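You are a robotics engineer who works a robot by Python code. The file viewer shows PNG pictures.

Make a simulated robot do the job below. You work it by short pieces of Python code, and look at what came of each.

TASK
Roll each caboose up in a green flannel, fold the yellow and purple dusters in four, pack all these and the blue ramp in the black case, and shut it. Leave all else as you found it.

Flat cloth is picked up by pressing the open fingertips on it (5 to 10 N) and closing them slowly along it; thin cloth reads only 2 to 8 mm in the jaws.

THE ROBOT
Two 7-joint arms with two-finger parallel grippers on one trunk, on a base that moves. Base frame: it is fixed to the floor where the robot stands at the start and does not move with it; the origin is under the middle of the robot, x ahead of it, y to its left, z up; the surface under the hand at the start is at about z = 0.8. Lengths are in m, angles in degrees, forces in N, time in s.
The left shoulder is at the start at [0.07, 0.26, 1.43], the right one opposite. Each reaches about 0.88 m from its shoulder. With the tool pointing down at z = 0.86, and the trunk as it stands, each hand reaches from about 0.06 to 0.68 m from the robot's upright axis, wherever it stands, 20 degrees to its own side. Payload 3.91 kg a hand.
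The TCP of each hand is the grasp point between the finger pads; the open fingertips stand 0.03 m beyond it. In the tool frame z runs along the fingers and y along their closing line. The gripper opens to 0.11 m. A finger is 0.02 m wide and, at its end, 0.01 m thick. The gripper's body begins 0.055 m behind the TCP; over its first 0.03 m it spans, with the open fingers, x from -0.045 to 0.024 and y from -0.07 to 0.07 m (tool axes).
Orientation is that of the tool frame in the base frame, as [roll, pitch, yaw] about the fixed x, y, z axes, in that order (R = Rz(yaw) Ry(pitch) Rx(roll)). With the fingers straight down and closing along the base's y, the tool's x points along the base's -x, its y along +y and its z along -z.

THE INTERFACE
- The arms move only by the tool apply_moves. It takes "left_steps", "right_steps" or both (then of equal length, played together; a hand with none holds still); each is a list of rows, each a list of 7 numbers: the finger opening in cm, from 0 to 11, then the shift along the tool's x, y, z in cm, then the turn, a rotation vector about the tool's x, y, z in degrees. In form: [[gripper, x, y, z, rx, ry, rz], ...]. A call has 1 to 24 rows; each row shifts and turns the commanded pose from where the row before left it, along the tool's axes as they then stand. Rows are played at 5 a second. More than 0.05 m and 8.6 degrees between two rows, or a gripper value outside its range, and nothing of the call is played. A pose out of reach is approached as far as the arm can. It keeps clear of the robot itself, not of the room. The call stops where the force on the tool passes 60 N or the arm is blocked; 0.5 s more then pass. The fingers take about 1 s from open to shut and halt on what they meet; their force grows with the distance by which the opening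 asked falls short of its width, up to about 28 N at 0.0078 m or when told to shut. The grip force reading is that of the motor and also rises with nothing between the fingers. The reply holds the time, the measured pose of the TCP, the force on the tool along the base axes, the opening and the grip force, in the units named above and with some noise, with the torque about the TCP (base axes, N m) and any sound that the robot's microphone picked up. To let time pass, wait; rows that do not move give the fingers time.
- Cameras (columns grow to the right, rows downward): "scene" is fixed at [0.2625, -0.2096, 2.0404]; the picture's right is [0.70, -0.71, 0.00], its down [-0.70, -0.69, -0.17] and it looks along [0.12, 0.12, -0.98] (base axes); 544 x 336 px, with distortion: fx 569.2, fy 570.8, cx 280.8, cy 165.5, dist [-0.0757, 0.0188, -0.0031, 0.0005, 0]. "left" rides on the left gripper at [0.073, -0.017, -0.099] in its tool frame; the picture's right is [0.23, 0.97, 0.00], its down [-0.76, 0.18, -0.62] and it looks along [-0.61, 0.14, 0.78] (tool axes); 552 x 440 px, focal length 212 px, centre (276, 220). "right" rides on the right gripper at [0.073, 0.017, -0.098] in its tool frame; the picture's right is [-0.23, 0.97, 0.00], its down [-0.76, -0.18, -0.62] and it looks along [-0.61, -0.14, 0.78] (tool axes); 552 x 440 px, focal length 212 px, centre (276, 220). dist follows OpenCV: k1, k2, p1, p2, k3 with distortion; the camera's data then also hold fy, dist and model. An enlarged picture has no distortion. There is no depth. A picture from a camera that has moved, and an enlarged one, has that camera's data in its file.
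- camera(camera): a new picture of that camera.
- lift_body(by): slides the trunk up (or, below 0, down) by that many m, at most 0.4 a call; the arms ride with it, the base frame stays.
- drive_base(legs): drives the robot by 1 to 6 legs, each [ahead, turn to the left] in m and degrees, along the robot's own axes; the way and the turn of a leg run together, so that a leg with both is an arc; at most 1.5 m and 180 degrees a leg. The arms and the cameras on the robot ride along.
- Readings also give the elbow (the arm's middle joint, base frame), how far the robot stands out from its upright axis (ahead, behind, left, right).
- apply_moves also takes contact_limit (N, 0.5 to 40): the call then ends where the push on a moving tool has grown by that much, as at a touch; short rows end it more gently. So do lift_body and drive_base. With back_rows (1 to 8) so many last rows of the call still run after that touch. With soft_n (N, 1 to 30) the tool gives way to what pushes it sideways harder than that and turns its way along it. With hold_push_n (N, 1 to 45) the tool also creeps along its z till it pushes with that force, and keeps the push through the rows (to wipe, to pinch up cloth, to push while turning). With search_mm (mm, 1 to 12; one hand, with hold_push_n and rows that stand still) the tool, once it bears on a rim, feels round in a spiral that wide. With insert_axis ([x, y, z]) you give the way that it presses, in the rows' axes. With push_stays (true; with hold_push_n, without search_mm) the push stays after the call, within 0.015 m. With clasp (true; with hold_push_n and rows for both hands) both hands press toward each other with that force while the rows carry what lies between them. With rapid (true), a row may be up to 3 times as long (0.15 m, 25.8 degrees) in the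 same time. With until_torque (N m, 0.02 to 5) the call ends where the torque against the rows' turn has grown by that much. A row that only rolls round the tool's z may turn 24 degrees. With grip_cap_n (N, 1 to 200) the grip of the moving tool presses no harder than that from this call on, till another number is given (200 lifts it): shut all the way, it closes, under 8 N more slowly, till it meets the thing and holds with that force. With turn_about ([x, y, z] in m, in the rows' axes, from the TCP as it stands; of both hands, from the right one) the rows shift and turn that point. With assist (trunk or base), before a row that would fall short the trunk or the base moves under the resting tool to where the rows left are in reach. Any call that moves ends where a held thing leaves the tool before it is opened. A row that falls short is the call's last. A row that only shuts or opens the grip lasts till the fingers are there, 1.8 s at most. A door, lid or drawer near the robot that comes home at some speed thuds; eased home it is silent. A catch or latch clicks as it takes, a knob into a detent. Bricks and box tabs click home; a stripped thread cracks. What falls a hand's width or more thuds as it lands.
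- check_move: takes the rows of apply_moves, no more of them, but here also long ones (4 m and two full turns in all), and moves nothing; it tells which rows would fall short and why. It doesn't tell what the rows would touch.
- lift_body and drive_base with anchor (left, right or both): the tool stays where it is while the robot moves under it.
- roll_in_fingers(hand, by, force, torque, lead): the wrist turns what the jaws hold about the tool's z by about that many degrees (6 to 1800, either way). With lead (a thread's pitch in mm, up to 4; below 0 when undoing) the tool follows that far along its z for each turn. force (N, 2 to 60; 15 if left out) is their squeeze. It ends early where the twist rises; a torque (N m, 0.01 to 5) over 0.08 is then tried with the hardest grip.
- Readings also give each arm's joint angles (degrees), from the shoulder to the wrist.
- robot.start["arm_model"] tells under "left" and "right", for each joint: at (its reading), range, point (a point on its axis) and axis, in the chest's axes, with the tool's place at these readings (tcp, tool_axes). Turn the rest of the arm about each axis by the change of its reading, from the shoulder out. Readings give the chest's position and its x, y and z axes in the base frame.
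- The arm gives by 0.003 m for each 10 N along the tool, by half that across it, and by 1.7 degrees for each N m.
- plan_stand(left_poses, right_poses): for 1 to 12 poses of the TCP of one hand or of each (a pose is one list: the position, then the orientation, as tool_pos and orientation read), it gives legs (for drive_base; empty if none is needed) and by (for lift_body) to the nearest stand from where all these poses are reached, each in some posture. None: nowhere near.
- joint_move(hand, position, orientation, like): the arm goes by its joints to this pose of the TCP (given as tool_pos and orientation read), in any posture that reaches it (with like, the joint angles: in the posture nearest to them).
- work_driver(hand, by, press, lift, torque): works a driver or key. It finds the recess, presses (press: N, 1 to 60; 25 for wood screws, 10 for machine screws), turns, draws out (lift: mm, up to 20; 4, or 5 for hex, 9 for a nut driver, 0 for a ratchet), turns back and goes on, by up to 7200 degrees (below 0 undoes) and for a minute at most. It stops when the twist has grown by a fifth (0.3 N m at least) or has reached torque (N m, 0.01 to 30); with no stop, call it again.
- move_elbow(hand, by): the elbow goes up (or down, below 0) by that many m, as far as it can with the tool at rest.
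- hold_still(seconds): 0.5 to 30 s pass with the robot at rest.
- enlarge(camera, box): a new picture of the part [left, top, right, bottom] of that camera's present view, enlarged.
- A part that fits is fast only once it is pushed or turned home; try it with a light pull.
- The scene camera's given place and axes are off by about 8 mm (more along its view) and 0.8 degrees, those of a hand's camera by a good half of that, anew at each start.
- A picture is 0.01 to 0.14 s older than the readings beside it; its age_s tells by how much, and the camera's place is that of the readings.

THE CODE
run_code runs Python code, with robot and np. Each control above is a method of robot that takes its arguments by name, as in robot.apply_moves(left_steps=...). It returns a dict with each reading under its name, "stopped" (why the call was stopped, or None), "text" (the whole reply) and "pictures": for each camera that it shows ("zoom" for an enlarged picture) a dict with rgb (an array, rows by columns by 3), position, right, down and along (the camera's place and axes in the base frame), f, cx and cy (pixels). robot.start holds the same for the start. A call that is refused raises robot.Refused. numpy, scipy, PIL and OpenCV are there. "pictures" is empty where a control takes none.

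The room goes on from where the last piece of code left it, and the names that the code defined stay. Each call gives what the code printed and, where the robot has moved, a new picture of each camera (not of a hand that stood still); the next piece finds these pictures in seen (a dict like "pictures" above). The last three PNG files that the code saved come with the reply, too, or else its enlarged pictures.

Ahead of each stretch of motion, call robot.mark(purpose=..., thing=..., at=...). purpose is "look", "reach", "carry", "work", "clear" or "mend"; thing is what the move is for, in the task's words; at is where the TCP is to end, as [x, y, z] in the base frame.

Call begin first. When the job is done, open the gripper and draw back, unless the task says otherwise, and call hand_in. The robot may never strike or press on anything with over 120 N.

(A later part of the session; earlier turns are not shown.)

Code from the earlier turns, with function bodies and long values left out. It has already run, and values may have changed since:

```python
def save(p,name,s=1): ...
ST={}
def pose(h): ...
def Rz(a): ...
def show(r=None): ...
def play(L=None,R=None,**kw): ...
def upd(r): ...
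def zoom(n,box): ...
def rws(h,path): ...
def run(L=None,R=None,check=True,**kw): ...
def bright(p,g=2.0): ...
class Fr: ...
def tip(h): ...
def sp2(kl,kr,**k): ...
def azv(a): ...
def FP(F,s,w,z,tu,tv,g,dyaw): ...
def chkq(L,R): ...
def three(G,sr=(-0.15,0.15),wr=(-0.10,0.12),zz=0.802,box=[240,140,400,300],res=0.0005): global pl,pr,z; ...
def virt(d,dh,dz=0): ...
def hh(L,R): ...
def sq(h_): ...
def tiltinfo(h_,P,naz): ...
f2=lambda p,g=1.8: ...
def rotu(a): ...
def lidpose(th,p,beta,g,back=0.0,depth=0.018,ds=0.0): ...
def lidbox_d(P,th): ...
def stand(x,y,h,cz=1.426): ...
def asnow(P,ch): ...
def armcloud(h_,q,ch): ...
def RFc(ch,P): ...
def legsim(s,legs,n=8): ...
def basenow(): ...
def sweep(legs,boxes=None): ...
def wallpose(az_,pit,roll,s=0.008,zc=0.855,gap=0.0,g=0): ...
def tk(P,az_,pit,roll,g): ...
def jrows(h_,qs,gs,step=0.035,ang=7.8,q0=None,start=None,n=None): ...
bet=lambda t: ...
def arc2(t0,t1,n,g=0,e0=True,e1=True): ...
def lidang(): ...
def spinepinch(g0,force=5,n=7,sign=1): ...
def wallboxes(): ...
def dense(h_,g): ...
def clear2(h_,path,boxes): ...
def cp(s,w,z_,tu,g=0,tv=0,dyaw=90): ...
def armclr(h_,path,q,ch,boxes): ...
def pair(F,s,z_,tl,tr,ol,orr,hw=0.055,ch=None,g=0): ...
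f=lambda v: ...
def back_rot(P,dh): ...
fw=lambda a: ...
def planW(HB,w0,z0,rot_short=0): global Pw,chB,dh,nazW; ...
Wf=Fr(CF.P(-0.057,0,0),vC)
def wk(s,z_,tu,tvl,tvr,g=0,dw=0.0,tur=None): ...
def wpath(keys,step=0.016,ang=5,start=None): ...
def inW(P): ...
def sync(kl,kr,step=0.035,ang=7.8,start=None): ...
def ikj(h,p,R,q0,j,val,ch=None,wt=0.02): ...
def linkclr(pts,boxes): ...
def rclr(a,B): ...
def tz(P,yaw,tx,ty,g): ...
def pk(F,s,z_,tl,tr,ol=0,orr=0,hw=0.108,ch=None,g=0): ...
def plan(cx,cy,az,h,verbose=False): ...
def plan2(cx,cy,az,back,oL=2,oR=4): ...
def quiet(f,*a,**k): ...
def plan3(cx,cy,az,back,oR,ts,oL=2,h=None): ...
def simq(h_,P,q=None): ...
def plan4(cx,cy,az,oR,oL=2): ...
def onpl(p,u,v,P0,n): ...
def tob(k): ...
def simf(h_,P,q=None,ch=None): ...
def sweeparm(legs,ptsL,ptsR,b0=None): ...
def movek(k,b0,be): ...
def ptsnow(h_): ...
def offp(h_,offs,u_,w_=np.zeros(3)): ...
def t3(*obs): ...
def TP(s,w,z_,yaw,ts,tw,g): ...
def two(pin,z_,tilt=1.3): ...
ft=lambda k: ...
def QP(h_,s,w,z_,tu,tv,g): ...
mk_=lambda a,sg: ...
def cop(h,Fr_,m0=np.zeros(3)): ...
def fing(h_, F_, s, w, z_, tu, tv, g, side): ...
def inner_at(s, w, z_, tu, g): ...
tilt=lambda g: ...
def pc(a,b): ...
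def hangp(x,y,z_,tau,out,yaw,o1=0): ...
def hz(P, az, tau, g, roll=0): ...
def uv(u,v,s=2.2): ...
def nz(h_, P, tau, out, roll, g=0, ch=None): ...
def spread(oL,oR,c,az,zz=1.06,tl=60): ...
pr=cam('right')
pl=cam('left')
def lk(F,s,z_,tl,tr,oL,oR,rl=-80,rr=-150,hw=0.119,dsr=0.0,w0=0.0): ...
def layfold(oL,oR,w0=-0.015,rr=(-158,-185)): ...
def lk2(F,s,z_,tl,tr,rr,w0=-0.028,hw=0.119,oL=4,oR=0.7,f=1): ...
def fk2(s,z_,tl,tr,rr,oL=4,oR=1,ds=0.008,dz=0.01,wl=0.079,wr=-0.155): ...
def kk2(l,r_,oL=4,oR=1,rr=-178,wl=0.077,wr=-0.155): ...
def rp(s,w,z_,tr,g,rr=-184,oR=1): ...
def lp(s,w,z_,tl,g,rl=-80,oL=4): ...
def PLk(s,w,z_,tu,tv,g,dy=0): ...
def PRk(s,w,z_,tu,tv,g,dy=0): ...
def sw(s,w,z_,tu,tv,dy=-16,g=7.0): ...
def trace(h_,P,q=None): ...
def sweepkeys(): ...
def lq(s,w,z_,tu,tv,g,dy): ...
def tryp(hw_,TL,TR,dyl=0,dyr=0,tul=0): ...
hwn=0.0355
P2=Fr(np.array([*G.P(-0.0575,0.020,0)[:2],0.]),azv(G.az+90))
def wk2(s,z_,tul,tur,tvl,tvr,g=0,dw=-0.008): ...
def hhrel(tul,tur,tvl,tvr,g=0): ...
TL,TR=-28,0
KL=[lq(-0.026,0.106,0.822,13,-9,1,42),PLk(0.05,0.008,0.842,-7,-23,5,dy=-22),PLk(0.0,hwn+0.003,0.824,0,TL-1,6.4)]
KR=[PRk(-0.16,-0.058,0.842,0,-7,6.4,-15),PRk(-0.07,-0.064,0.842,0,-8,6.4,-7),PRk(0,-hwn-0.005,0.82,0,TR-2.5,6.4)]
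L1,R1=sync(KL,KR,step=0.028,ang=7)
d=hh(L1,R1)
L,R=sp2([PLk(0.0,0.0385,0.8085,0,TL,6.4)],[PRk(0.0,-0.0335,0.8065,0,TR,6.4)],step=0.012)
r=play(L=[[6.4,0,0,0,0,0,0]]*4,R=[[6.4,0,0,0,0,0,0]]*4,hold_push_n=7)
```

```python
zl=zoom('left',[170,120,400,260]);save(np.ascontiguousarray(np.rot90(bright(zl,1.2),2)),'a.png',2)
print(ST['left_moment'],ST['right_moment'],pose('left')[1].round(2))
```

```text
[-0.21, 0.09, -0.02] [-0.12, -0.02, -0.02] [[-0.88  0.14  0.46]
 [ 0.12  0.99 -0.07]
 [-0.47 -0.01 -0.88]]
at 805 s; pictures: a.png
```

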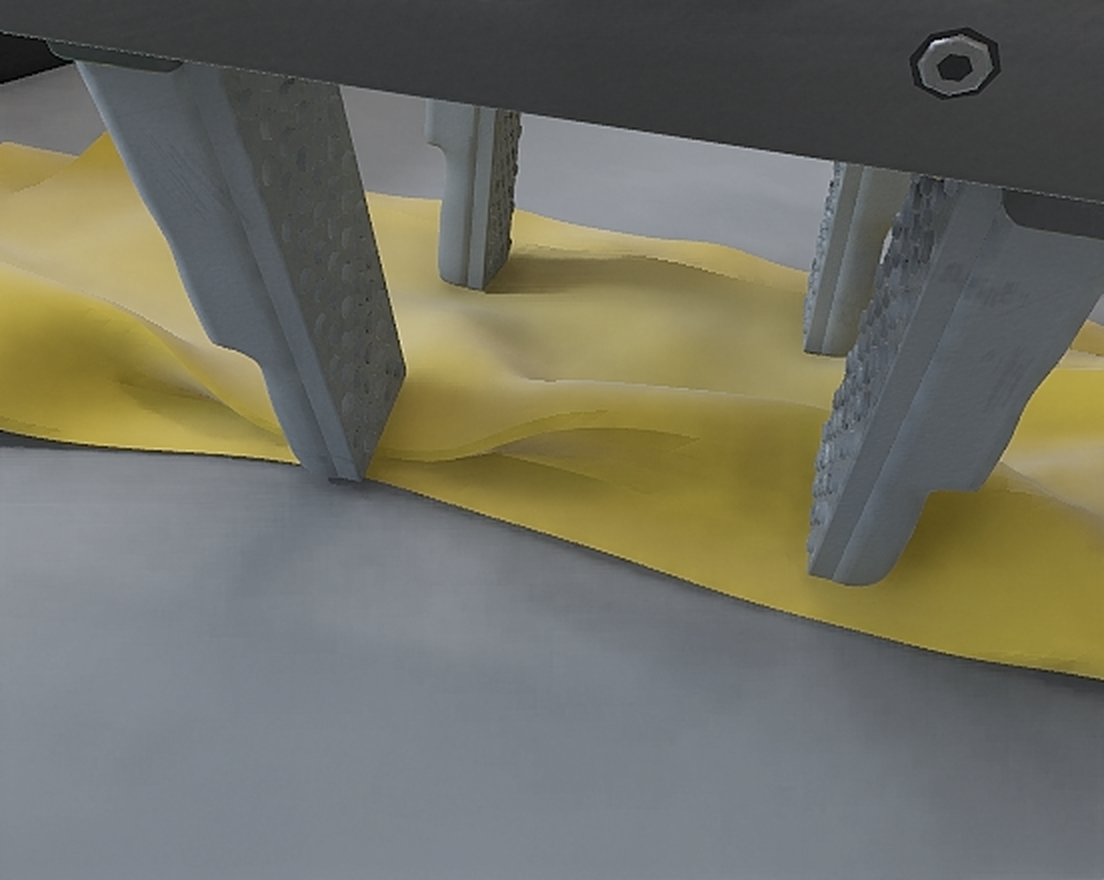

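```python
L=[PLk(0,0.038,0.813,0,TL,6.4),PLk(0,0.035,0.822,0,TL,6.4),PLk(0,0.0305,0.82,0.3,TL,6.4),PLk(0,0.031,0.812,0.4,TL,6.4),PLk(0,0.0315,0.8075,0.5,TL,6.4)]
R=[PRk(0,-0.0337,0.8022,0,tv,6.4) for tv in(0,1,2,2,2)]
print(hh(L,R));t=chkq(L,R);print(t)
if t.startswith('every'):
    r=run(L,R)
    r=play(L=[[6.4,0,0,0,0,0,0]]*3,R=[[6.4,0,0,0,0,0,0]]*3,hold_push_n=7);show(r);cop('left',P2);cop('right',P2)
    zl=zoom('left',[170,120,400,260]);save(np.ascontiguousarray(np.rot90(bright(zl,1.2),2)),'a.png',1.6)
```

```text
[0.028 0.026 0.024 0.026 0.027]
every row is in reach
left 5 rows; err 0.0 elbow [0.1  0.12 1.08] [0.11 0.13 1.08] j5pt y -0.09 j5 37.0 40.0 j6 -69.0 end q [ 16.  -7. -70.  66.  37. -66.  37.]
right 5 rows; err 0.0 elbow [ 0.1  -0.26  1.1 ] [ 0.11 -0.25  1.11] j5pt y -0.2 j5 -14.0 -14.0 j6 -82.0 end q [  25.   -9.  -22.   54.  -14.  -82. -144.]
check: every row is in reach
  !! stops so far: 3
  !! stopped in row 5 (left hand): the arm was blocked (arm near the robot's body); the commanded pose is now the measured one
STOPPED: stopped in row 5 (left hand): the arm was blocked (arm near the robot's body); the commanded pose is now the measured one
left [0.3066, -0.1529, 0.8411] [179.0, 27.9, 171.8] F [0.6, 0.2, 0.1] w 0.0648 gf 0.1 el [0.107, 0.125, 1.077] q [16.5, -7.0, -71.2, 68.0, 39.1, -68.1, 35.8]
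right [0.3851, -0.1646, 0.8324] [-179.9, 2.1, -7.2] F [-0.6, 0.6, 2.0] w 0.0641 gf 0.1 el [0.107, -0.254, 1.105] q [24.6, -9.2, -22.1, 54.2, -14.8, -82.0, -144.3]
t 806.7 base [-0.1084, -0.0276, -9.7] chest [-0.1072, -0.0258, 1.4307] out [0.62, 0.28, 0.32, 0.32]
  !! stops so far: 3
left [0.3085, -0.153, 0.8365] [179.0, 28.0, 171.8] F [0.4, 0.5, 0.2] w 0.0617 gf 0.0 el [0.106, 0.122, 1.077] q [16.3, -7.4, -70.2, 66.6, 37.9, -66.8, 36.2]
right [0.3853, -0.1643, 0.832] [180.0, 2.0, -7.3] F [-1.9, -0.4, 7.5] w 0.0641 gf 0.1 el [0.108, -0.254, 1.106] q [24.8, -9.3, -22.2, 53.7, -14.7, -81.6, -144.2]
t 808.1 base [-0.1084, -0.0276, -9.7] chest [-0.1083, -0.0257, 1.4309] out [0.61, 0.28, 0.32, 0.33]
left F [0.4 0.5 0.2] cop s -0.4106 [array([-0.0344,  0.028 ,  0.8095]), array([0.0372, 0.028 , 0.8106])]
right F [-1.9 -0.4  7.5] cop s -0.0057 [array([ 0.0371, -0.0342,  0.802 ]), array([-0.037 , -0.0347,  0.802 ])]
at 808 s; pictures: scene, left, a.png
```

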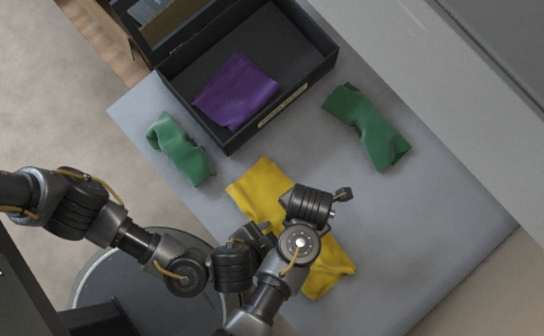

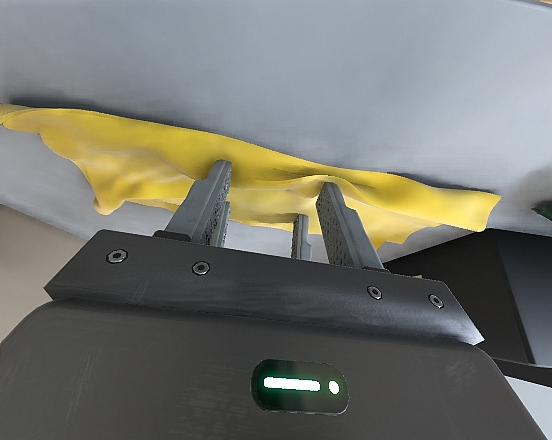

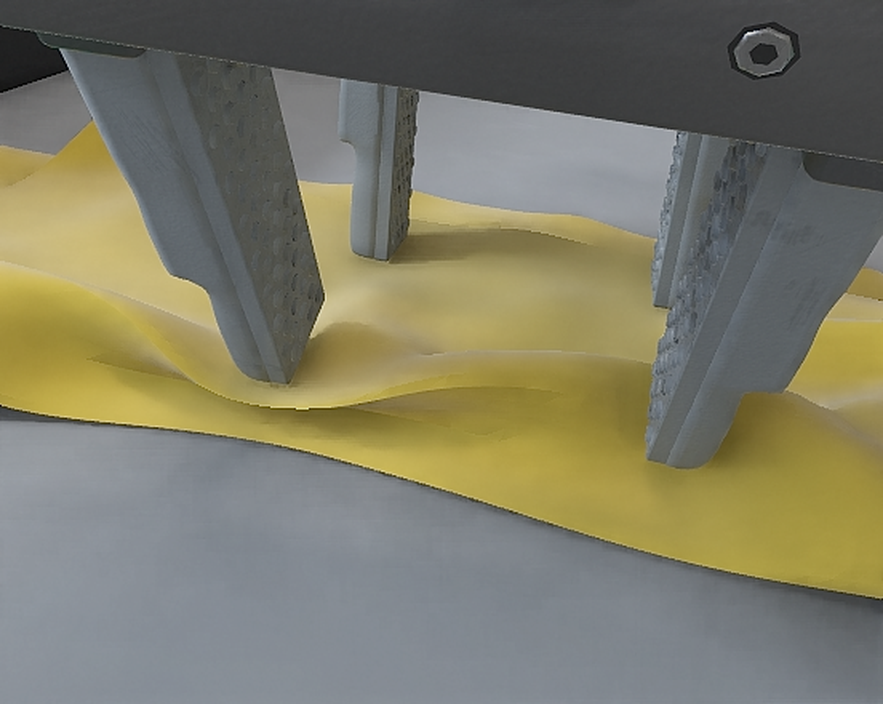

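```python
L=[PLk(0,0.032,0.8085,0,TL,6.4),PLk(0,0.0345,0.8062,0,TL,6.4)];R=[(*pose('right'),6.4)]*2;print(hh(L,R))
r=run(L=L)
r=play(L=[[6.4,0,0,0,0,0,0]]*3,R=[[6.4,0,0,0,0,0,0]]*3,hold_push_n=7);show(r);cop('left',P2,np.array([-0.06,0.07,0]));cop('right',P2)
zl=zoom('left',[170,120,400,260]);save(np.ascontiguousarray(np.rot90(bright(zl,1.2),2)),'a.png',1.6)
```

```text
[0.029 0.03 ]
left 2 rows; err 0.0 elbow [0.1  0.12 1.08] [0.1  0.12 1.08] j5pt y -0.09 j5 38.0 38.0 j6 -66.0 end q [ 15.  -7. -70.  67.  38. -66.  37.]
check: every row is in reach
  !! stops so far: 3
left [0.3029, -0.1535, 0.8336] [179.9, 28.4, 172.1] F [2.3, 0.2, 5.5] w 0.0617 gf 0.2 el [0.101, 0.124, 1.076] q [15.5, -7.2, -70.4, 66.8, 38.1, -65.6, 36.5]
right [0.3852, -0.1642, 0.832] [-180.0, 2.0, -7.2] F [-1.8, -0.9, 7.4] w 0.0641 gf 0.3 el [0.108, -0.254, 1.106] q [24.8, -9.2, -22.3, 53.6, -14.7, -81.6, -144.3]
t 809.2 base [-0.1084, -0.0276, -9.7] chest [-0.1085, -0.0254, 1.4309] out [0.61, 0.28, 0.32, 0.32]
  !! stops so far: 3
left [0.3034, -0.1541, 0.8335] [179.8, 28.1, 172.0] F [0.6, 1.5, 8.2] w 0.0547 gf 0.7 el [0.101, 0.123, 1.076] q [15.6, -7.3, -70.0, 66.6, 37.7, -65.6, 36.4]
right [0.3852, -0.1642, 0.832] [180.0, 1.9, -7.3] F [-1.3, -0.9, 6.7] w 0.0641 gf 0.1 el [0.108, -0.254, 1.106] q [24.9, -9.2, -22.3, 53.6, -14.7, -81.5, -144.2]
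t 810.6 base [-0.1084, -0.0276, -9.7] chest [-0.1088, -0.0253, 1.4309] out [0.61, 0.28, 0.32, 0.32]
left F [0.6 1.5 8.2] cop s 0.0297 [array([-0.0331,  0.033 ,  0.8069]), array([0.0316, 0.0328, 0.8071])]
right F [-1.3 -0.9  6.7] cop s -0.0036 [array([ 0.0372, -0.0342,  0.802 ]), array([-0.0369, -0.0347,  0.802 ])]
at 811 s; pictures: scene, left, a.png
```

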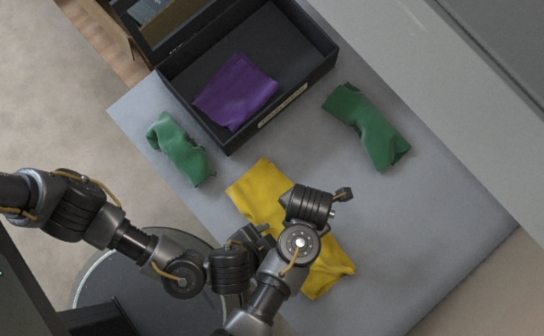

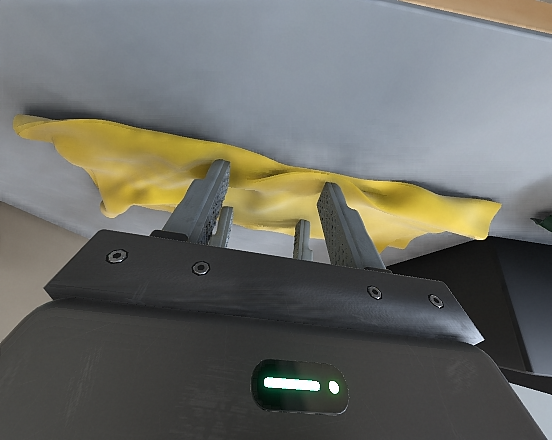

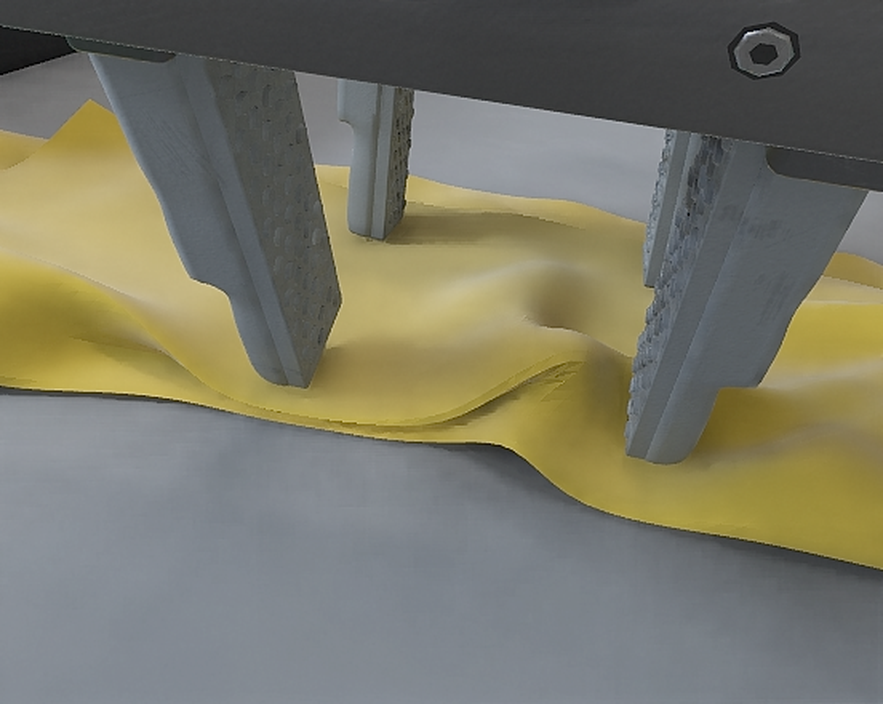

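```python
pL,RL_=pose('left');c_=P2.loc(tip('left'));k=PLk(c_[0],c_[1],c_[2],0.7,TL,5.4)
row0=rws('left',[(k[0],k[1],5.4)])[0];print(np.round(row0,2))
n=13;gR=[round(6.4-6.4/n*i,3) for i in range(1,n)]+[0.0];gL=[min(5.4,g) for g in gR]
rowsL=[row0,[5.4,0,0,0,0,0,0]]+[[g,0.01,0,0,0,0,0] for g in gL]+[[0,0,0,0,0,0,0]]*2
rowsR=[[6.4,0,0,0,0,0,0]]*2+[[g,0.01,0,0,0,0,0] for g in gR]+[[0,0,0,0,0,0,0]]*2
r=play(L=rowsL,R=rowsR,hold_push_n=7);show(r);print(P2.loc(tip('left')),P2.loc(tip('right')))
zl=zoom('left',[160,100,400,260]);zr=zoom('right',[160,100,400,260])
save(np.ascontiguousarray(np.rot90(bright(zl,1.2),2)),'l.png',1.6);save(bright(zr,1.6),'r.png',1.6)
```

```text
[ 5.4  -0.01 -0.03  0.   -0.56  0.1   0.06]
  !! the left upper arm leant on something, up to 51 N
  !! hardest press of base, trunk or arm so far: 50 N
  !! stops so far: 3
left [0.3028, -0.1545, 0.8342] [179.4, 28.6, 172.5] F [2.9, 0.8, 8.9] w 0.0077 gf 25.1 el [0.102, 0.121, 1.077] q [15.8, -7.7, -71.1, 66.0, 39.3, -65.8, 36.5]
right [0.3859, -0.1647, 0.8328] [-179.9, 2.1, -7.2] F [-2.3, -0.4, 7.6] w 0.0089 gf 17.2 el [0.11, -0.254, 1.106] q [25.1, -9.3, -21.9, 53.4, -15.2, -81.7, -144.1]
t 816.0 base [-0.1084, -0.0276, -9.7] chest [-0.1088, -0.0253, 1.4308] out [0.62, 0.28, 0.32, 0.32]
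[-0.0009  0.0332  0.8079] [-0.0002 -0.0351  0.8028]
at 816 s; hardest press of base, trunk or arm so far: 50 N; pictures: scene, right, left, l.png, r.png
```

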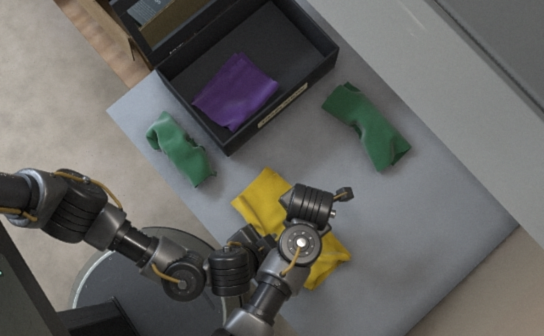

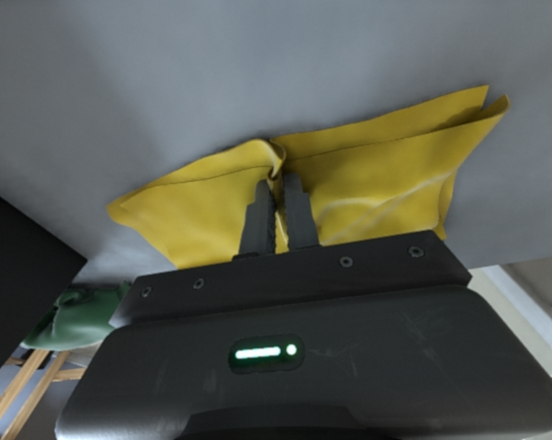

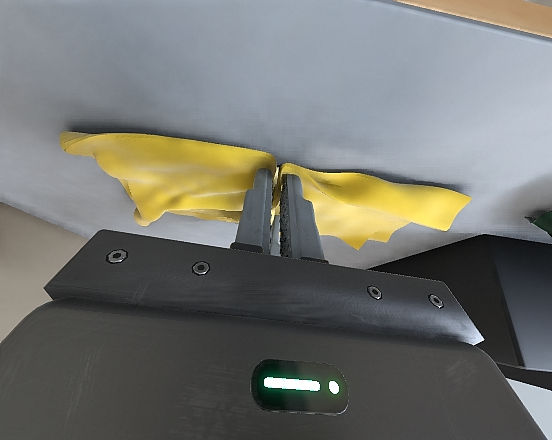

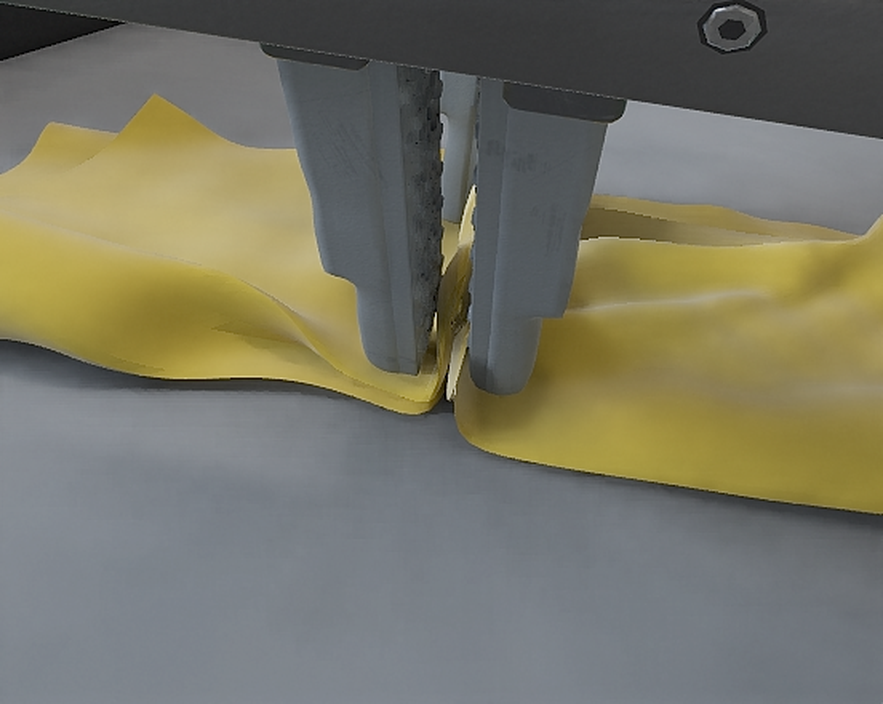

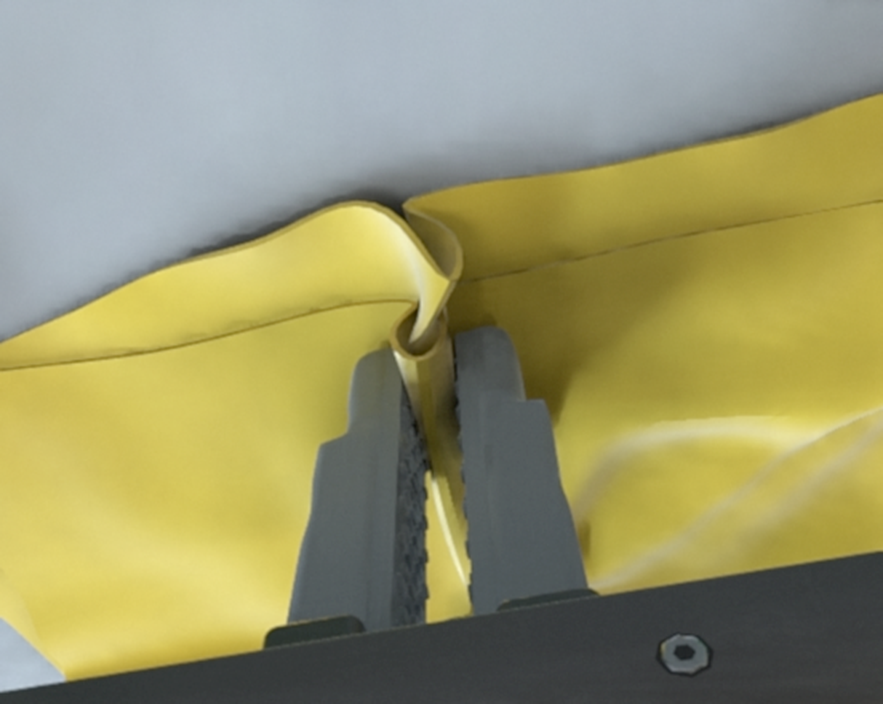

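```python
print(r['text'][r['text'].index('left joints allow'):])
q=np.array(ST['left_joint angles']);pL,RL_=pose('left')
for v in np.arange(q[2],-100,-6):
    q,e,pts=ikj('left',pL,RL_,q,2,v);print(q.round(),round(e,4),pts[3].round(3),'margin',round(q[1]+7+0.23*max(q[0],0),1))
```

```text
left joints allow a turn about the tool's z of: [240.0, 0.0]
right joints allow a turn about the tool's z of: [10.0, -150.0]
the left upper arm leant on something, up to 51 N
trunk travel left (down, up): [-0.941, -0.001]
robot x, y, heading: [-0.1084, -0.0276, -9.7]
stands out: [0.62, 0.28, 0.32, 0.32]
chest position: [-0.1088, -0.0253, 1.4308]
chest axes: [[0.9849, -0.1731, 0.0011], [0.1731, 0.9849, -0.0002], [-0.0011, 0.0004, 1.0]]
hardest press of base, trunk or arm so far: 50 N
stops so far: 3
[ 16.  -8. -71.  66.  39. -66.  36.] 0.0 [0.101 0.121 1.077] margin 2.9
[ 20.  -5. -77.  68.  29. -70.  51.] 0.0 [0.127 0.136 1.081] margin 6.9
[ 26.  -2. -83.  70.  10. -73.  75.] 0.0 [0.164 0.148 1.093] margin 11.1
[ 34.  -2. -89.  69. -17. -72. 107.] 0.0 [0.205 0.141 1.118] margin 13.1
[ 39.  -4. -95.  67. -33. -69. 128.] 0.0 [0.229 0.123 1.14 ] margin 12.3
at 816 s; hardest press of base, trunk or arm so far: 50 N; pictures: none, as the robot has not moved
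```

```python
robot.mark(purpose='mend',thing='yellow duster',at=pose('left')[0].tolist())
r=upd(robot.move_elbow(hand='left',by=0.012));show(r);print(r['text'][r['text'].index('left joints allow'):][:330])
```

```text
!! the left upper arm leant on something, up to 5 N
  !! hardest press of base, trunk or arm so far: 50 N
  !! stops so far: 3
left [0.3028, -0.1548, 0.8342] [179.5, 28.5, 172.1] F [2.6, 0.7, 9.3] w 0.0077 gf 25.2 el [0.139, 0.141, 1.084] q [21.7, -3.4, -78.8, 68.8, 23.6, -70.8, 58.3]
right [0.3859, -0.1648, 0.8328] [-179.9, 2.1, -7.2] F [-3.0, 0.2, 7.7] w 0.0089 gf 17.4 el [0.11, -0.254, 1.107] q [25.1, -9.3, -22.0, 53.3, -15.1, -81.7, -144.2]
t 816.9 base [-0.1084, -0.0276, -9.7] chest [-0.1086, -0.0253, 1.4312] out [0.62, 0.28, 0.32, 0.32]
Traceback (most recent call last):
  File "code465", line 2, in <module>
    r=upd(robot.move_elbow(hand='left',by=0.012));show(r);print(r['text'][r['text'].index('left joints allow'):][:330])
                                                                          ~~~~~~~~~~~~~~~^^^^^^^^^^^^^^^^^^^^^
ValueError: substring not found
at 817 s; hardest press of base, trunk or arm so far: 50 N; pictures: scene
```

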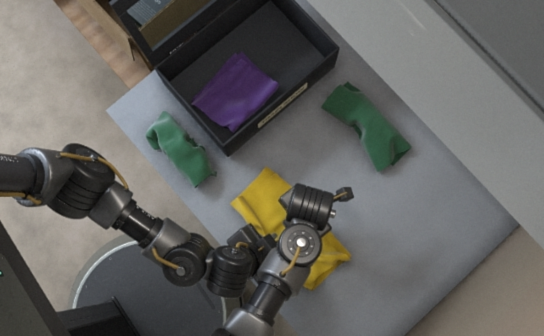

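```python
pL,RL_=pose('left');pR,RR_=pose('right');up=np.array([0,0,1.])
L=[(pL+up*d,RL_,0) for d in(0.003,0.007,0.012,0.012)];R=[(pR+up*d,RR_,0) for d in(0.003,0.007,0.012,0.012)]
robot.mark(purpose='work',thing='yellow duster',at=(pR+up*0.2).tolist())
r=run(L,R)
zl=zoom('left',[160,100,400,260]);zr=zoom('right',[190,110,370,240])
save(np.ascontiguousarray(np.rot90(bright(zl,1.2),2)),'l.png',1.6);save(bright(zr,1.6),'r.png',1.6)
```

```text
left 4 rows; err 0.0 elbow [0.14 0.14 1.08] [0.14 0.15 1.09] j5pt y -0.08 j5 24.0 24.0 j6 -73.0 end q [ 22.  -3. -79.  72.  24. -73.  58.]
right 4 rows; err 0.0 elbow [ 0.1  -0.25  1.1 ] [ 0.11 -0.25  1.11] j5pt y -0.2 j5 -16.0 -15.0 j6 -84.0 end q [  24.   -9.  -21.   57.  -16.  -84. -144.]
check: every row is in reach
  !! hardest press of base, trunk or arm so far: 50 N
  !! stops so far: 3
left [0.3033, -0.154, 0.842] [179.5, 28.1, 172.0] F [2.3, 0.3, 0.5] w 0.0048 gf 17.3 el [0.142, 0.145, 1.084] q [21.9, -2.9, -78.7, 71.1, 23.9, -72.7, 57.7]
right [0.3856, -0.1649, 0.842] [-179.8, 2.3, -7.1] F [-2.2, 0.5, 0.1] w 0.0077 gf 15.1 el [0.106, -0.254, 1.104] q [24.4, -9.3, -21.2, 56.3, -16.1, -84.0, -143.8]
t 817.8 base [-0.1084, -0.0276, -9.7] chest [-0.1074, -0.0257, 1.431] out [0.62, 0.28, 0.32, 0.32]
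at 818 s; hardest press of base, trunk or arm so far: 50 N; pictures: scene, right, left, l.png, r.png
```

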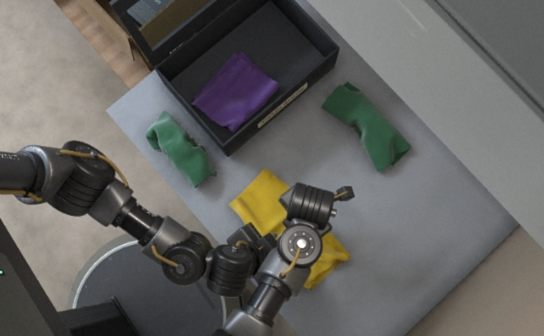

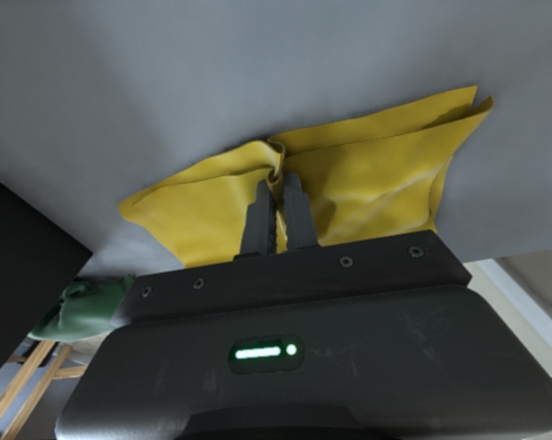

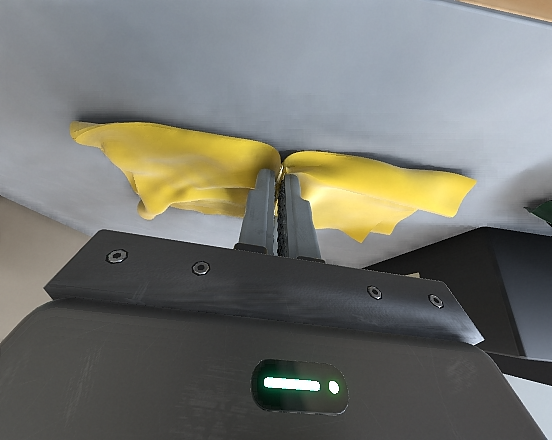

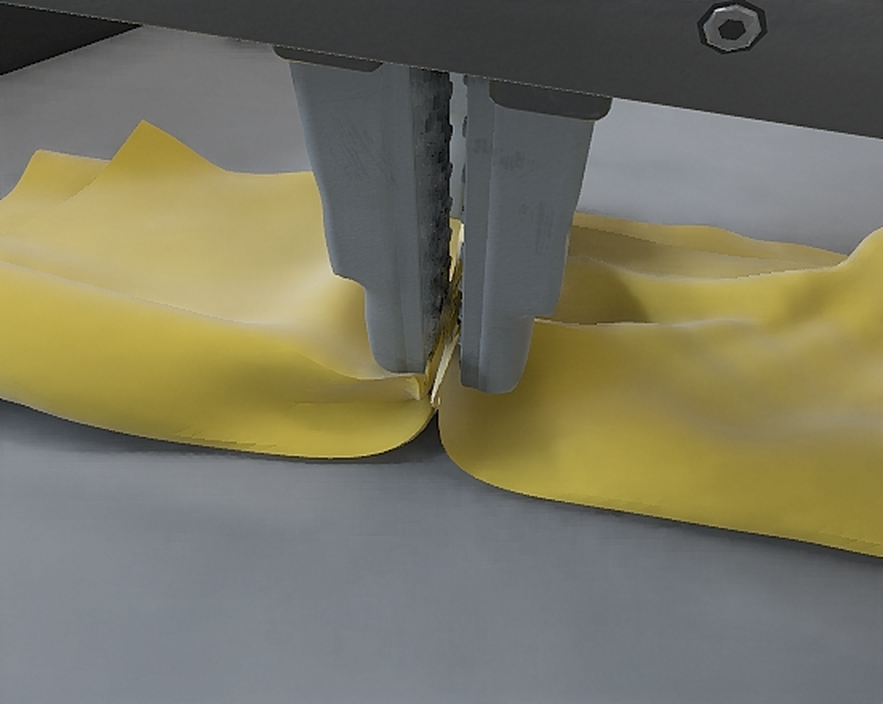

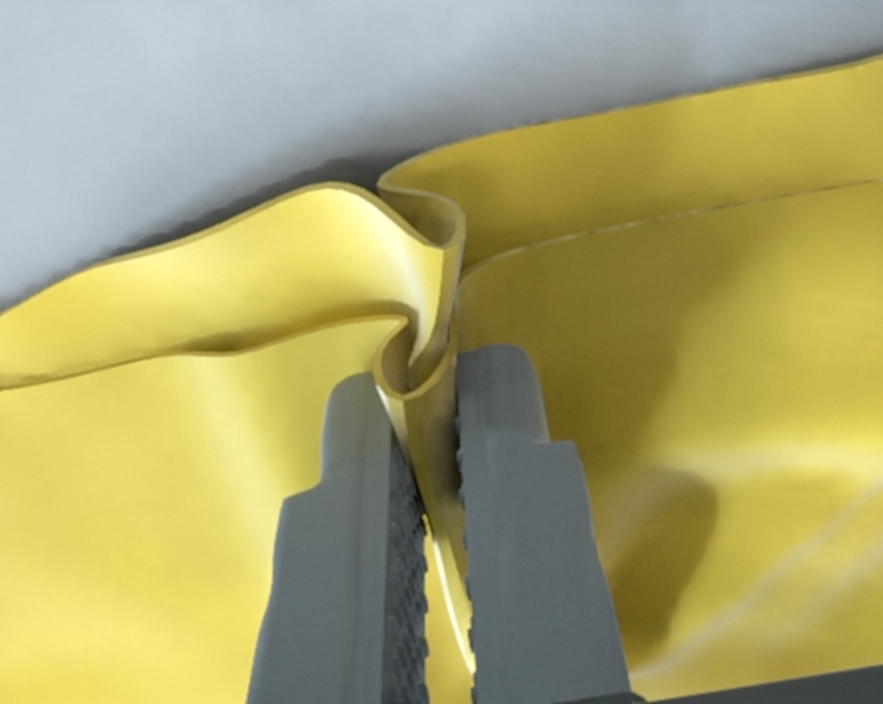

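```python
pR,RR_=pose('right');pL,RL_=pose('left')
r=play(R=[[0.45,0,0,0,0,0,0]]*2+[[0,0,0,0,0,0,0]]*3);show(r)
zr0=zoom('right',[190,110,370,240])
L=[(pL+up*d+P2.v*-0.0007,RL_,0) for d in(0.006,0.018,0.032,0.04)];R=[(pR+up*d*1.05,RR_,0) for d in(0.006,0.018,0.032,0.04)]
L,R=wpath([(PLk(-0.001,0.033,0.853,-2,-36,0),PRk(0,-0.035,0.853,5,-5,0))],step=0.012,ang=4);trace('right',R);trace('left',L);print(hh(L,R))
r=run(L,R)
zr=zoom('right',[190,110,370,240]);save(np.hstack([bright(zr0,1.6),bright(zr,1.6)]),'r.png',1.4)
zl=zoom('left',[130,60,430,260]);save(np.ascontiguousarray(np.rot90(bright(zl,1.2),2)),'l.png',1.4)
```

```text
!! hardest press of base, trunk or arm so far: 50 N
  !! stops so far: 3
left [0.3033, -0.154, 0.8414] [179.5, 28.1, 172.1] F [3.0, 0.2, 0.6] w 0.0048 gf 16.6 el [0.142, 0.144, 1.084] q [21.9, -2.9, -78.8, 70.9, 23.9, -72.6, 57.8]
right [0.3857, -0.1651, 0.8416] [-179.8, 2.3, -7.1] F [-2.7, 0.4, 0.0] w 0.0077 gf 14.4 el [0.106, -0.254, 1.105] q [24.4, -9.3, -21.2, 56.1, -16.0, -84.0, -143.9]
t 823.8 base [-0.1084, -0.0276, -9.7] chest [-0.1072, -0.0258, 1.4311] out [0.62, 0.28, 0.32, 0.32]
[(3, -16, -84), (3, -17, -85), (3, -17, -86), (3, -18, -86), (3, -18, -86)]
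[(10, 25, -73), (11, 28, -73), (12, 31, -74), (13, 34, -75), (14, 36, -76)]
[0.029 0.029 0.029 0.028 0.028]
left 5 rows; err 0.0 elbow [0.15 0.15 1.08] [0.17 0.16 1.1 ] j5pt y -0.07 j5 25.0 37.0 j6 -76.0 end q [ 28.   0. -94.  79.  37. -76.  61.]
right 5 rows; err 0.0 elbow [ 0.06 -0.26  1.08] [ 0.1  -0.26  1.1 ] j5pt y -0.22 j5 -19.0 -16.0 j6 -87.0 end q [  17.   -8.  -18.   74.  -19.  -87. -144.]
check: every row is in reach
  !! hardest press of base, trunk or arm so far: 50 N
  !! stops so far: 3
left [0.3, -0.153, 0.8776] [-177.7, 35.6, 173.8] F [2.5, 0.0, 0.0] w 0.0048 gf 16.6 el [0.174, 0.159, 1.096] q [27.8, 0.2, -93.2, 79.0, 36.3, -76.6, 60.6]
right [0.3821, -0.1658, 0.8826] [-175.1, -5.2, -8.5] F [-2.3, 0.4, 0.2] w 0.0077 gf 15.1 el [0.065, -0.257, 1.084] q [17.4, -8.0, -18.2, 74.3, -19.2, -86.7, -142.9]
t 825.2 base [-0.1084, -0.0276, -9.7] chest [-0.1073, -0.0258, 1.4311] out [0.6, 0.28, 0.32, 0.32]
at 826 s; hardest press of base, trunk or arm so far: 50 N; pictures: scene, right, left, r.png, l.png
```

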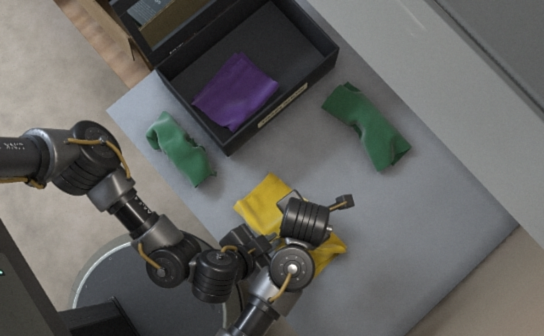

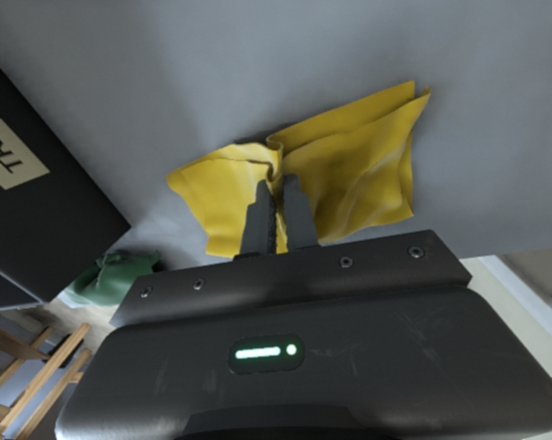

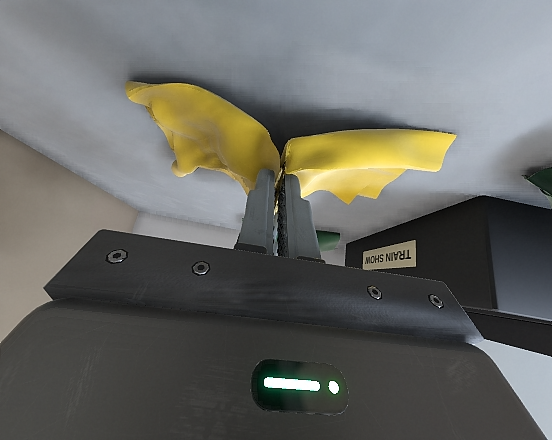

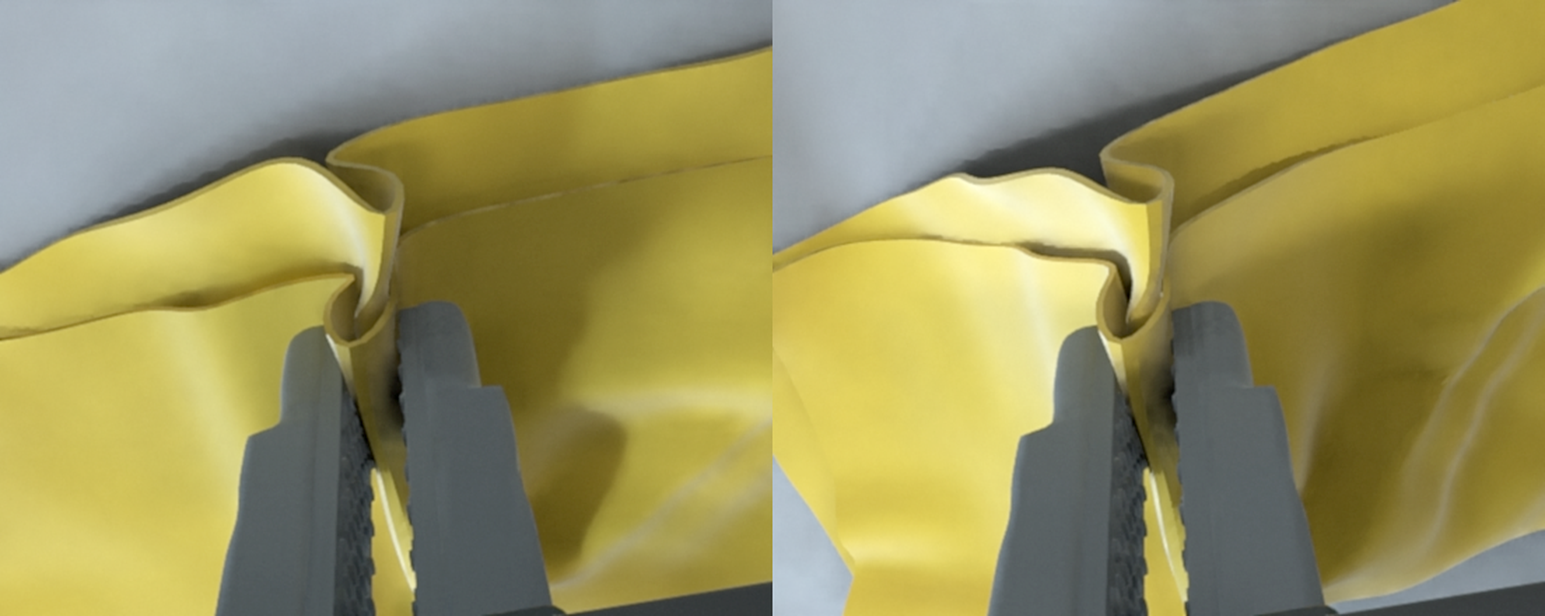

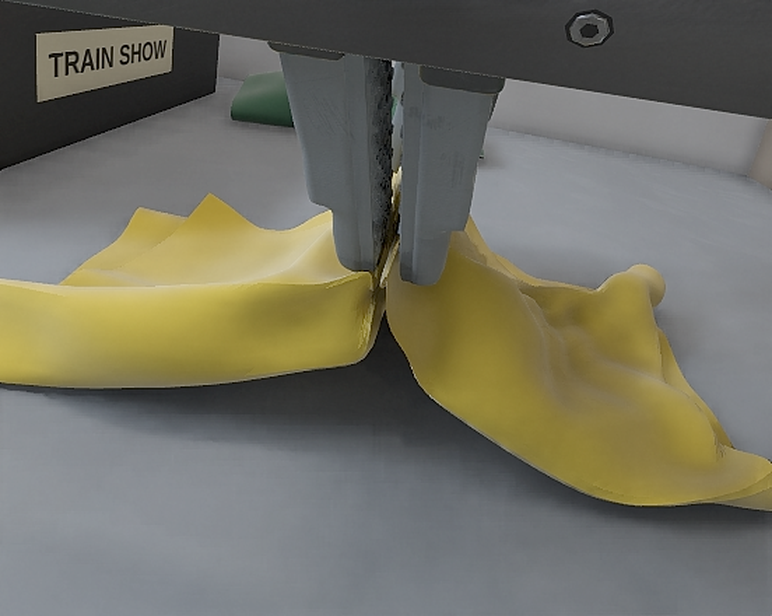

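```python
hwn=0.0335
b0_=basenow();legs=[[0.158,2.0],[0,39.7]];be=legsim(b0_,legs)[-1];print(np.round(be,3));chB=stand(be[0],be[1],be[2],1.43)
def tob(k,b0_=None,be_=None):
    b0_=b0_ or basenow();be_=be_ or be;M_=Rz(b0_[2]-be_[2]);return (np.array([b0_[0],b0_[1],0])+M_@(k[0]-np.array([be_[0],be_[1],0])),M_@k[1],k[2])
def pk2(F,z_,tul,tur,tvl,tvr):return FP(F,0,hwn,z_,tul,tvl,0,-90),FP(F,0,-hwn,z_,tur,tvr,0,90)
def liftplan(tul,tur,tvl,tvr,zc=1.025,s0=-0.005):
    kB=wk2(s0,zc,tul,tur,tvl,tvr);kA=tuple(tob(k) for k in kB);cA=(kA[0][0]+0.03*kA[0][1][:,2]+kA[1][0]+0.03*kA[1][1][:,2])/2;azA=Wf.az+b0_[2]-be[2]
    c0=(tip('left')+tip('right'))/2;K=[]
    for f,fz,fa in((0.35,0.38,0.15),(0.7,0.75,0.55)):
        F_=Fr(np.array([*(c0+(cA-c0)*f)[:2],0.]),azv(P2.az+(azA-P2.az)*fa));K.append(pk2(F_,c0[2]+(zc-c0[2])*fz,-2+(tul+2)*fz,5+(tur-5)*fz,-36.5+(tvl+36.5)*fz,-5+(tvr+5)*fz))
    L,R=wpath(K+[kA],step=0.022,ang=5.5);print((tul,tur,tvl,tvr),cA.round(3),round(azA,1),hh(L,R).min());ql,_=simf('left',L);qr,_=simf('right',R);print('  ',chkq(L,R)[:150]);return L,R,kB,ql,qr
for a in[(0,28,-55,-18),(-8,28,-55,-18),(0,30,-52,-15),(5,25,-58,-22),(-10,22,-60,-24)]:liftplan(*a)
```

```text
[ 0.048 -0.051 32.   ]
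(0, 28, -55, -18) [ 0.35  -0.174  1.025] 44.6 0.026
left 12 err 0.0 j2 margin 14.6 near sing 16.2 j4 116.0 j5 38.0 51.0 j6 -87.0 -70.0 wall 0.636 {'lid': 0.062, 'rail': 0.263} end [  65.   12. -129.  116.   41.  -70.   65.] [0.34 0.22 1.25]
right 12 err 0.0001 j2 margin -2.8 near sing -2.8 j4 117.0 j5 -21.0 40.0 j6 -94.0 -88.0 wall 0.127 {'lid': 0.389, 'rail': 0.255} end [  14.    8.  -43.  117.   40.  -93. -134.] [ 0.02 -0.34  1.07]
   every row is in reach
(-8, 28, -55, -18) [ 0.35  -0.174  1.025] 44.6 0.026
left 12 err 0.0 j2 margin 14.8 near sing 18.2 j4 117.0 j5 28.0 53.0 j6 -83.0 -62.0 wall 0.639 {'lid': 0.033, 'rail': 0.297} end [  58.   20. -116.  117.   28.  -62.   70.] [0.32 0.27 1.22]
right 12 err 0.0001 j2 margin -2.8 near sing -2.8 j4 117.0 j5 -21.0 40.0 j6 -94.0 -88.0 wall 0.127 {'lid': 0.389, 'rail': 0.255} end [  14.    8.  -43.  117.   40.  -93. -134.] [ 0.02 -0.34  1.07]
   every row is in reach
(0, 30, -52, -15) [ 0.35  -0.174  1.025] 44.6 0.027
left 11 err 0.0 j2 margin 14.7 near sing 16.5 j4 117.0 j5 22.0 47.0 j6 -86.0 -70.0 wall 0.638 {'lid': 0.031, 'rail': 0.294} end [  51.   19. -107.  117.   22.  -70.   60.] [0.3  0.26 1.2 ]
right 11 err 0.0002 j2 margin -4.3 near sing -4.3 j4 117.0 j5 -28.0 39.0 j6 -95.0 -88.0 wall 0.173 {'lid': 0.39, 'rail': 0.253} end [  10.    1.  -33.  117.   39.  -93. -145.] [ 0.01 -0.3   1.06]
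   every row is in reach
(5, 25, -58, -22) [ 0.35  -0.174  1.025] 44.6 0.024
left 12 err 0.0002 j2 margin 10.5 near sing 15.9 j4 116.0 j5 -35.0 53.0 j6 -90.0 -79.0 wall 0.515 {'lid': 0.093, 'rail': 0.243} end [  89.  -17. -147.  116.  -35.  -81.  172.] [0.34 0.03 1.4 ]
right 12 err 0.0 j2 margin -1.5 near sing -1.5 j4 117.0 j5 -20.0 26.0 j6 -94.0 -88.0 wall 0.089 {'lid': 0.388, 'rail': 0.257} end [  19.   13.  -51.  117.   26.  -94. -112.] [ 0.04 -0.38  1.08]
   every row is in reach
(-10, 22, -60, -24) [ 0.35  -0.174  1.025] 44.6 0.021
left 12 err 0.0 j2 margin 14.8 near sing 18.1 j4 114.0 j5 39.0 68.0 j6 -83.0 -61.0 wall 0.634 {'lid': 0.078, 'rail': 0.25} end [  69.    9. -143.  114.   58.  -61.   71.] [0.35 0.2  1.27]
right 12 err 0.0 j2 margin -0.5 near sing -0.5 j4 116.0 j5 -20.0 -0.0 j6 -97.0 -88.0 wall 0.103 {'lid': 0.388, 'rail': 0.257} end [ 18.  11. -43. 116.  -0. -97. -95.] [ 0.04 -0.37  1.08]
   every row is in reach
at 826 s; hardest press of base, trunk or arm so far: 50 N; pictures: scene
```

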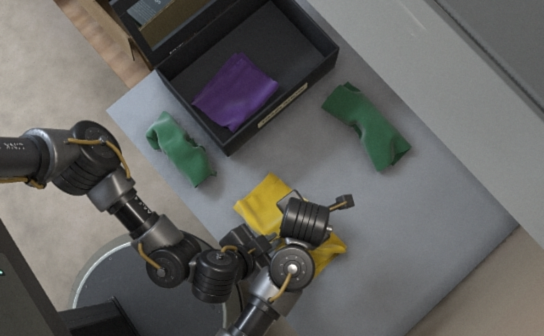

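```python
def stage(zc,tul,tur,tvl,tvr,cxy,az,start=None,ql=None,qr=None,mid=None,step=0.02):
    F_=Fr(np.array([*cxy,0.]),azv(az));K=([mid] if mid else [])+[pk2(F_,zc,tul,tur,tvl,tvr)]
    L,R=wpath(K,step=step,ang=5.5,start=start);print('hh',hh(L,R).min());a,_=simf('left',L,q=ql);b,_=simf('right',R,q=qr);return L,R,K[-1],a,b
for z1,tl,tr in((0.90,(-2,-44),(18,-11)),(0.92,(-6,-47),(22,-13)),(0.92,(4,-47),(22,-13))):
    print('##',z1,tl,tr);L1,R1,k1,ql,qr=stage(z1,tl[0],tr[0],tl[1],tr[1],(0.35,-0.185),44.6);trace('right',R1)
    q=ql
    for v in np.arange(q[2],-35,12):
        q,e,pts=ikj('left',k1[0][0],k1[0][1],q,2,v);print('    ',q.round(),pts[3].round(3),'margin',round(q[1]+7+0.23*max(q[0],0),1))
```

```text
## 0.9 (-2, -44) (18, -11)
hh 0.021
left 9 err 0.0 j2 margin 14.8 near sing None j4 96.0 j5 6.0 35.0 j6 -75.0 -55.0 wall 0.643 {'lid': 0.105, 'rail': 0.397} end [ 31.  16. -86.  96.   6. -55.  53.] [0.21 0.26 1.11]
right 9 err 0.0 j2 margin 2.9 near sing 2.9 j4 97.0 j5 -18.0 -2.0 j6 -87.0 -83.0 wall 0.195 {'lid': 0.388, 'rail': 0.26} end [   6.   -3.  -18.   97.   -2.  -83. -122.] [-0.01 -0.27  1.06]
[(3, -18, -86), (3, -16, -86), (3, -14, -86), (3, -12, -85), (3, -10, -85), (4, -8, -84), (4, -6, -84), (5, -3, -83), (5, -2, -83)]
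     [ 31.  16. -86.  96.   6. -55.  53.] [0.208 0.257 1.112] margin 29.8
     [ 22.  14. -74.  96.   6. -54.  40.] [0.161 0.255 1.086] margin 25.9
     [ 13.  10. -62.  96.   6. -54.  26.] [0.111 0.241 1.067] margin 20.2
     [  5.   5. -50.  96.   6. -53.  11.] [0.059 0.216 1.055] margin 12.6
     [ -2.  -3. -38.  96.   5. -52.  -4.] [0.008 0.177 1.054] margin 3.7
## 0.92 (-6, -47) (22, -13)
hh 0.02
left 9 err 0.0 j2 margin 15.0 near sing None j4 100.0 j5 7.0 36.0 j6 -75.0 -52.0 wall 0.644 {'lid': 0.099, 'rail': 0.392} end [ 32.  18. -86. 100.   7. -52.  56.] [0.21 0.27 1.12]
right 9 err 0.0 j2 margin 2.3 near sing 2.3 j4 102.0 j5 -18.0 -2.0 j6 -87.0 -82.0 wall 0.198 {'lid': 0.389, 'rail': 0.26} end [   4.   -4.  -17.  102.   -2.  -82. -122.] [-0.02 -0.27  1.06]
[(3, -18, -86), (3, -16, -86), (2, -15, -86), (2, -13, -85), (2, -11, -84), (3, -9, -84), (3, -6, -83), (4, -3, -82), (4, -2, -81)]
     [ 32.  18. -86. 100.   7. -52.  56.] [0.214 0.271 1.117] margin 32.3
     [ 23.  16. -74. 100.   5. -52.  45.] [0.169 0.27  1.092] margin 28.7
     [ 14.  13. -62. 100.   2. -52.  34.] [0.121 0.258 1.071] margin 23.3
     [  6.   8. -50. 100.  -0. -51.  21.] [0.071 0.235 1.057] margin 16.1
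     [ -1.   0. -38. 100.  -3. -52.   8.] [0.02  0.199 1.052] margin 7.3
## 0.92 (4, -47) (22, -13)
hh 0.021
left 9 err 0.0 j2 margin 14.8 near sing None j4 99.0 j5 21.0 36.0 j6 -76.0 -61.0 wall 0.642 {'lid': 0.075, 'rail': 0.379} end [  38.   15. -100.   99.   21.  -61.   49.] [0.24 0.24 1.13]
right 9 err 0.0 j2 margin 2.3 near sing 2.3 j4 102.0 j5 -18.0 -2.0 j6 -87.0 -82.0 wall 0.198 {'lid': 0.389, 'rail': 0.26} end [   4.   -4.  -17.  102.   -2.  -82. -122.] [-0.02 -0.27  1.06]
[(3, -18, -86), (3, -16, -86), (2, -15, -86), (2, -13, -85), (2, -11, -84), (3, -9, -84), (3, -6, -83), (4, -3, -82), (4, -2, -81)]
     [  38.   15. -100.   99.   21.  -61.   49.] [0.239 0.245 1.132] margin 30.3
     [ 28.  14. -88.  99.  23. -59.  34.] [0.192 0.251 1.102] margin 27.8
     [ 19.  12. -76.  99.  23. -56.  21.] [0.143 0.246 1.078] margin 23.5
     [ 10.   8. -64.  99.  22. -54.   7.] [0.09  0.23  1.061] margin 17.4
     [  2.   2. -52.  99.  20. -52.  -6.] [0.037 0.203 1.053] margin 9.6
     [ -5.  -6. -40.  99.  17. -50. -19.] [-0.013  0.163  1.056] margin 1.2
at 826 s; hardest press of base, trunk or arm so far: 50 N; pictures: none, as the robot has not moved
```

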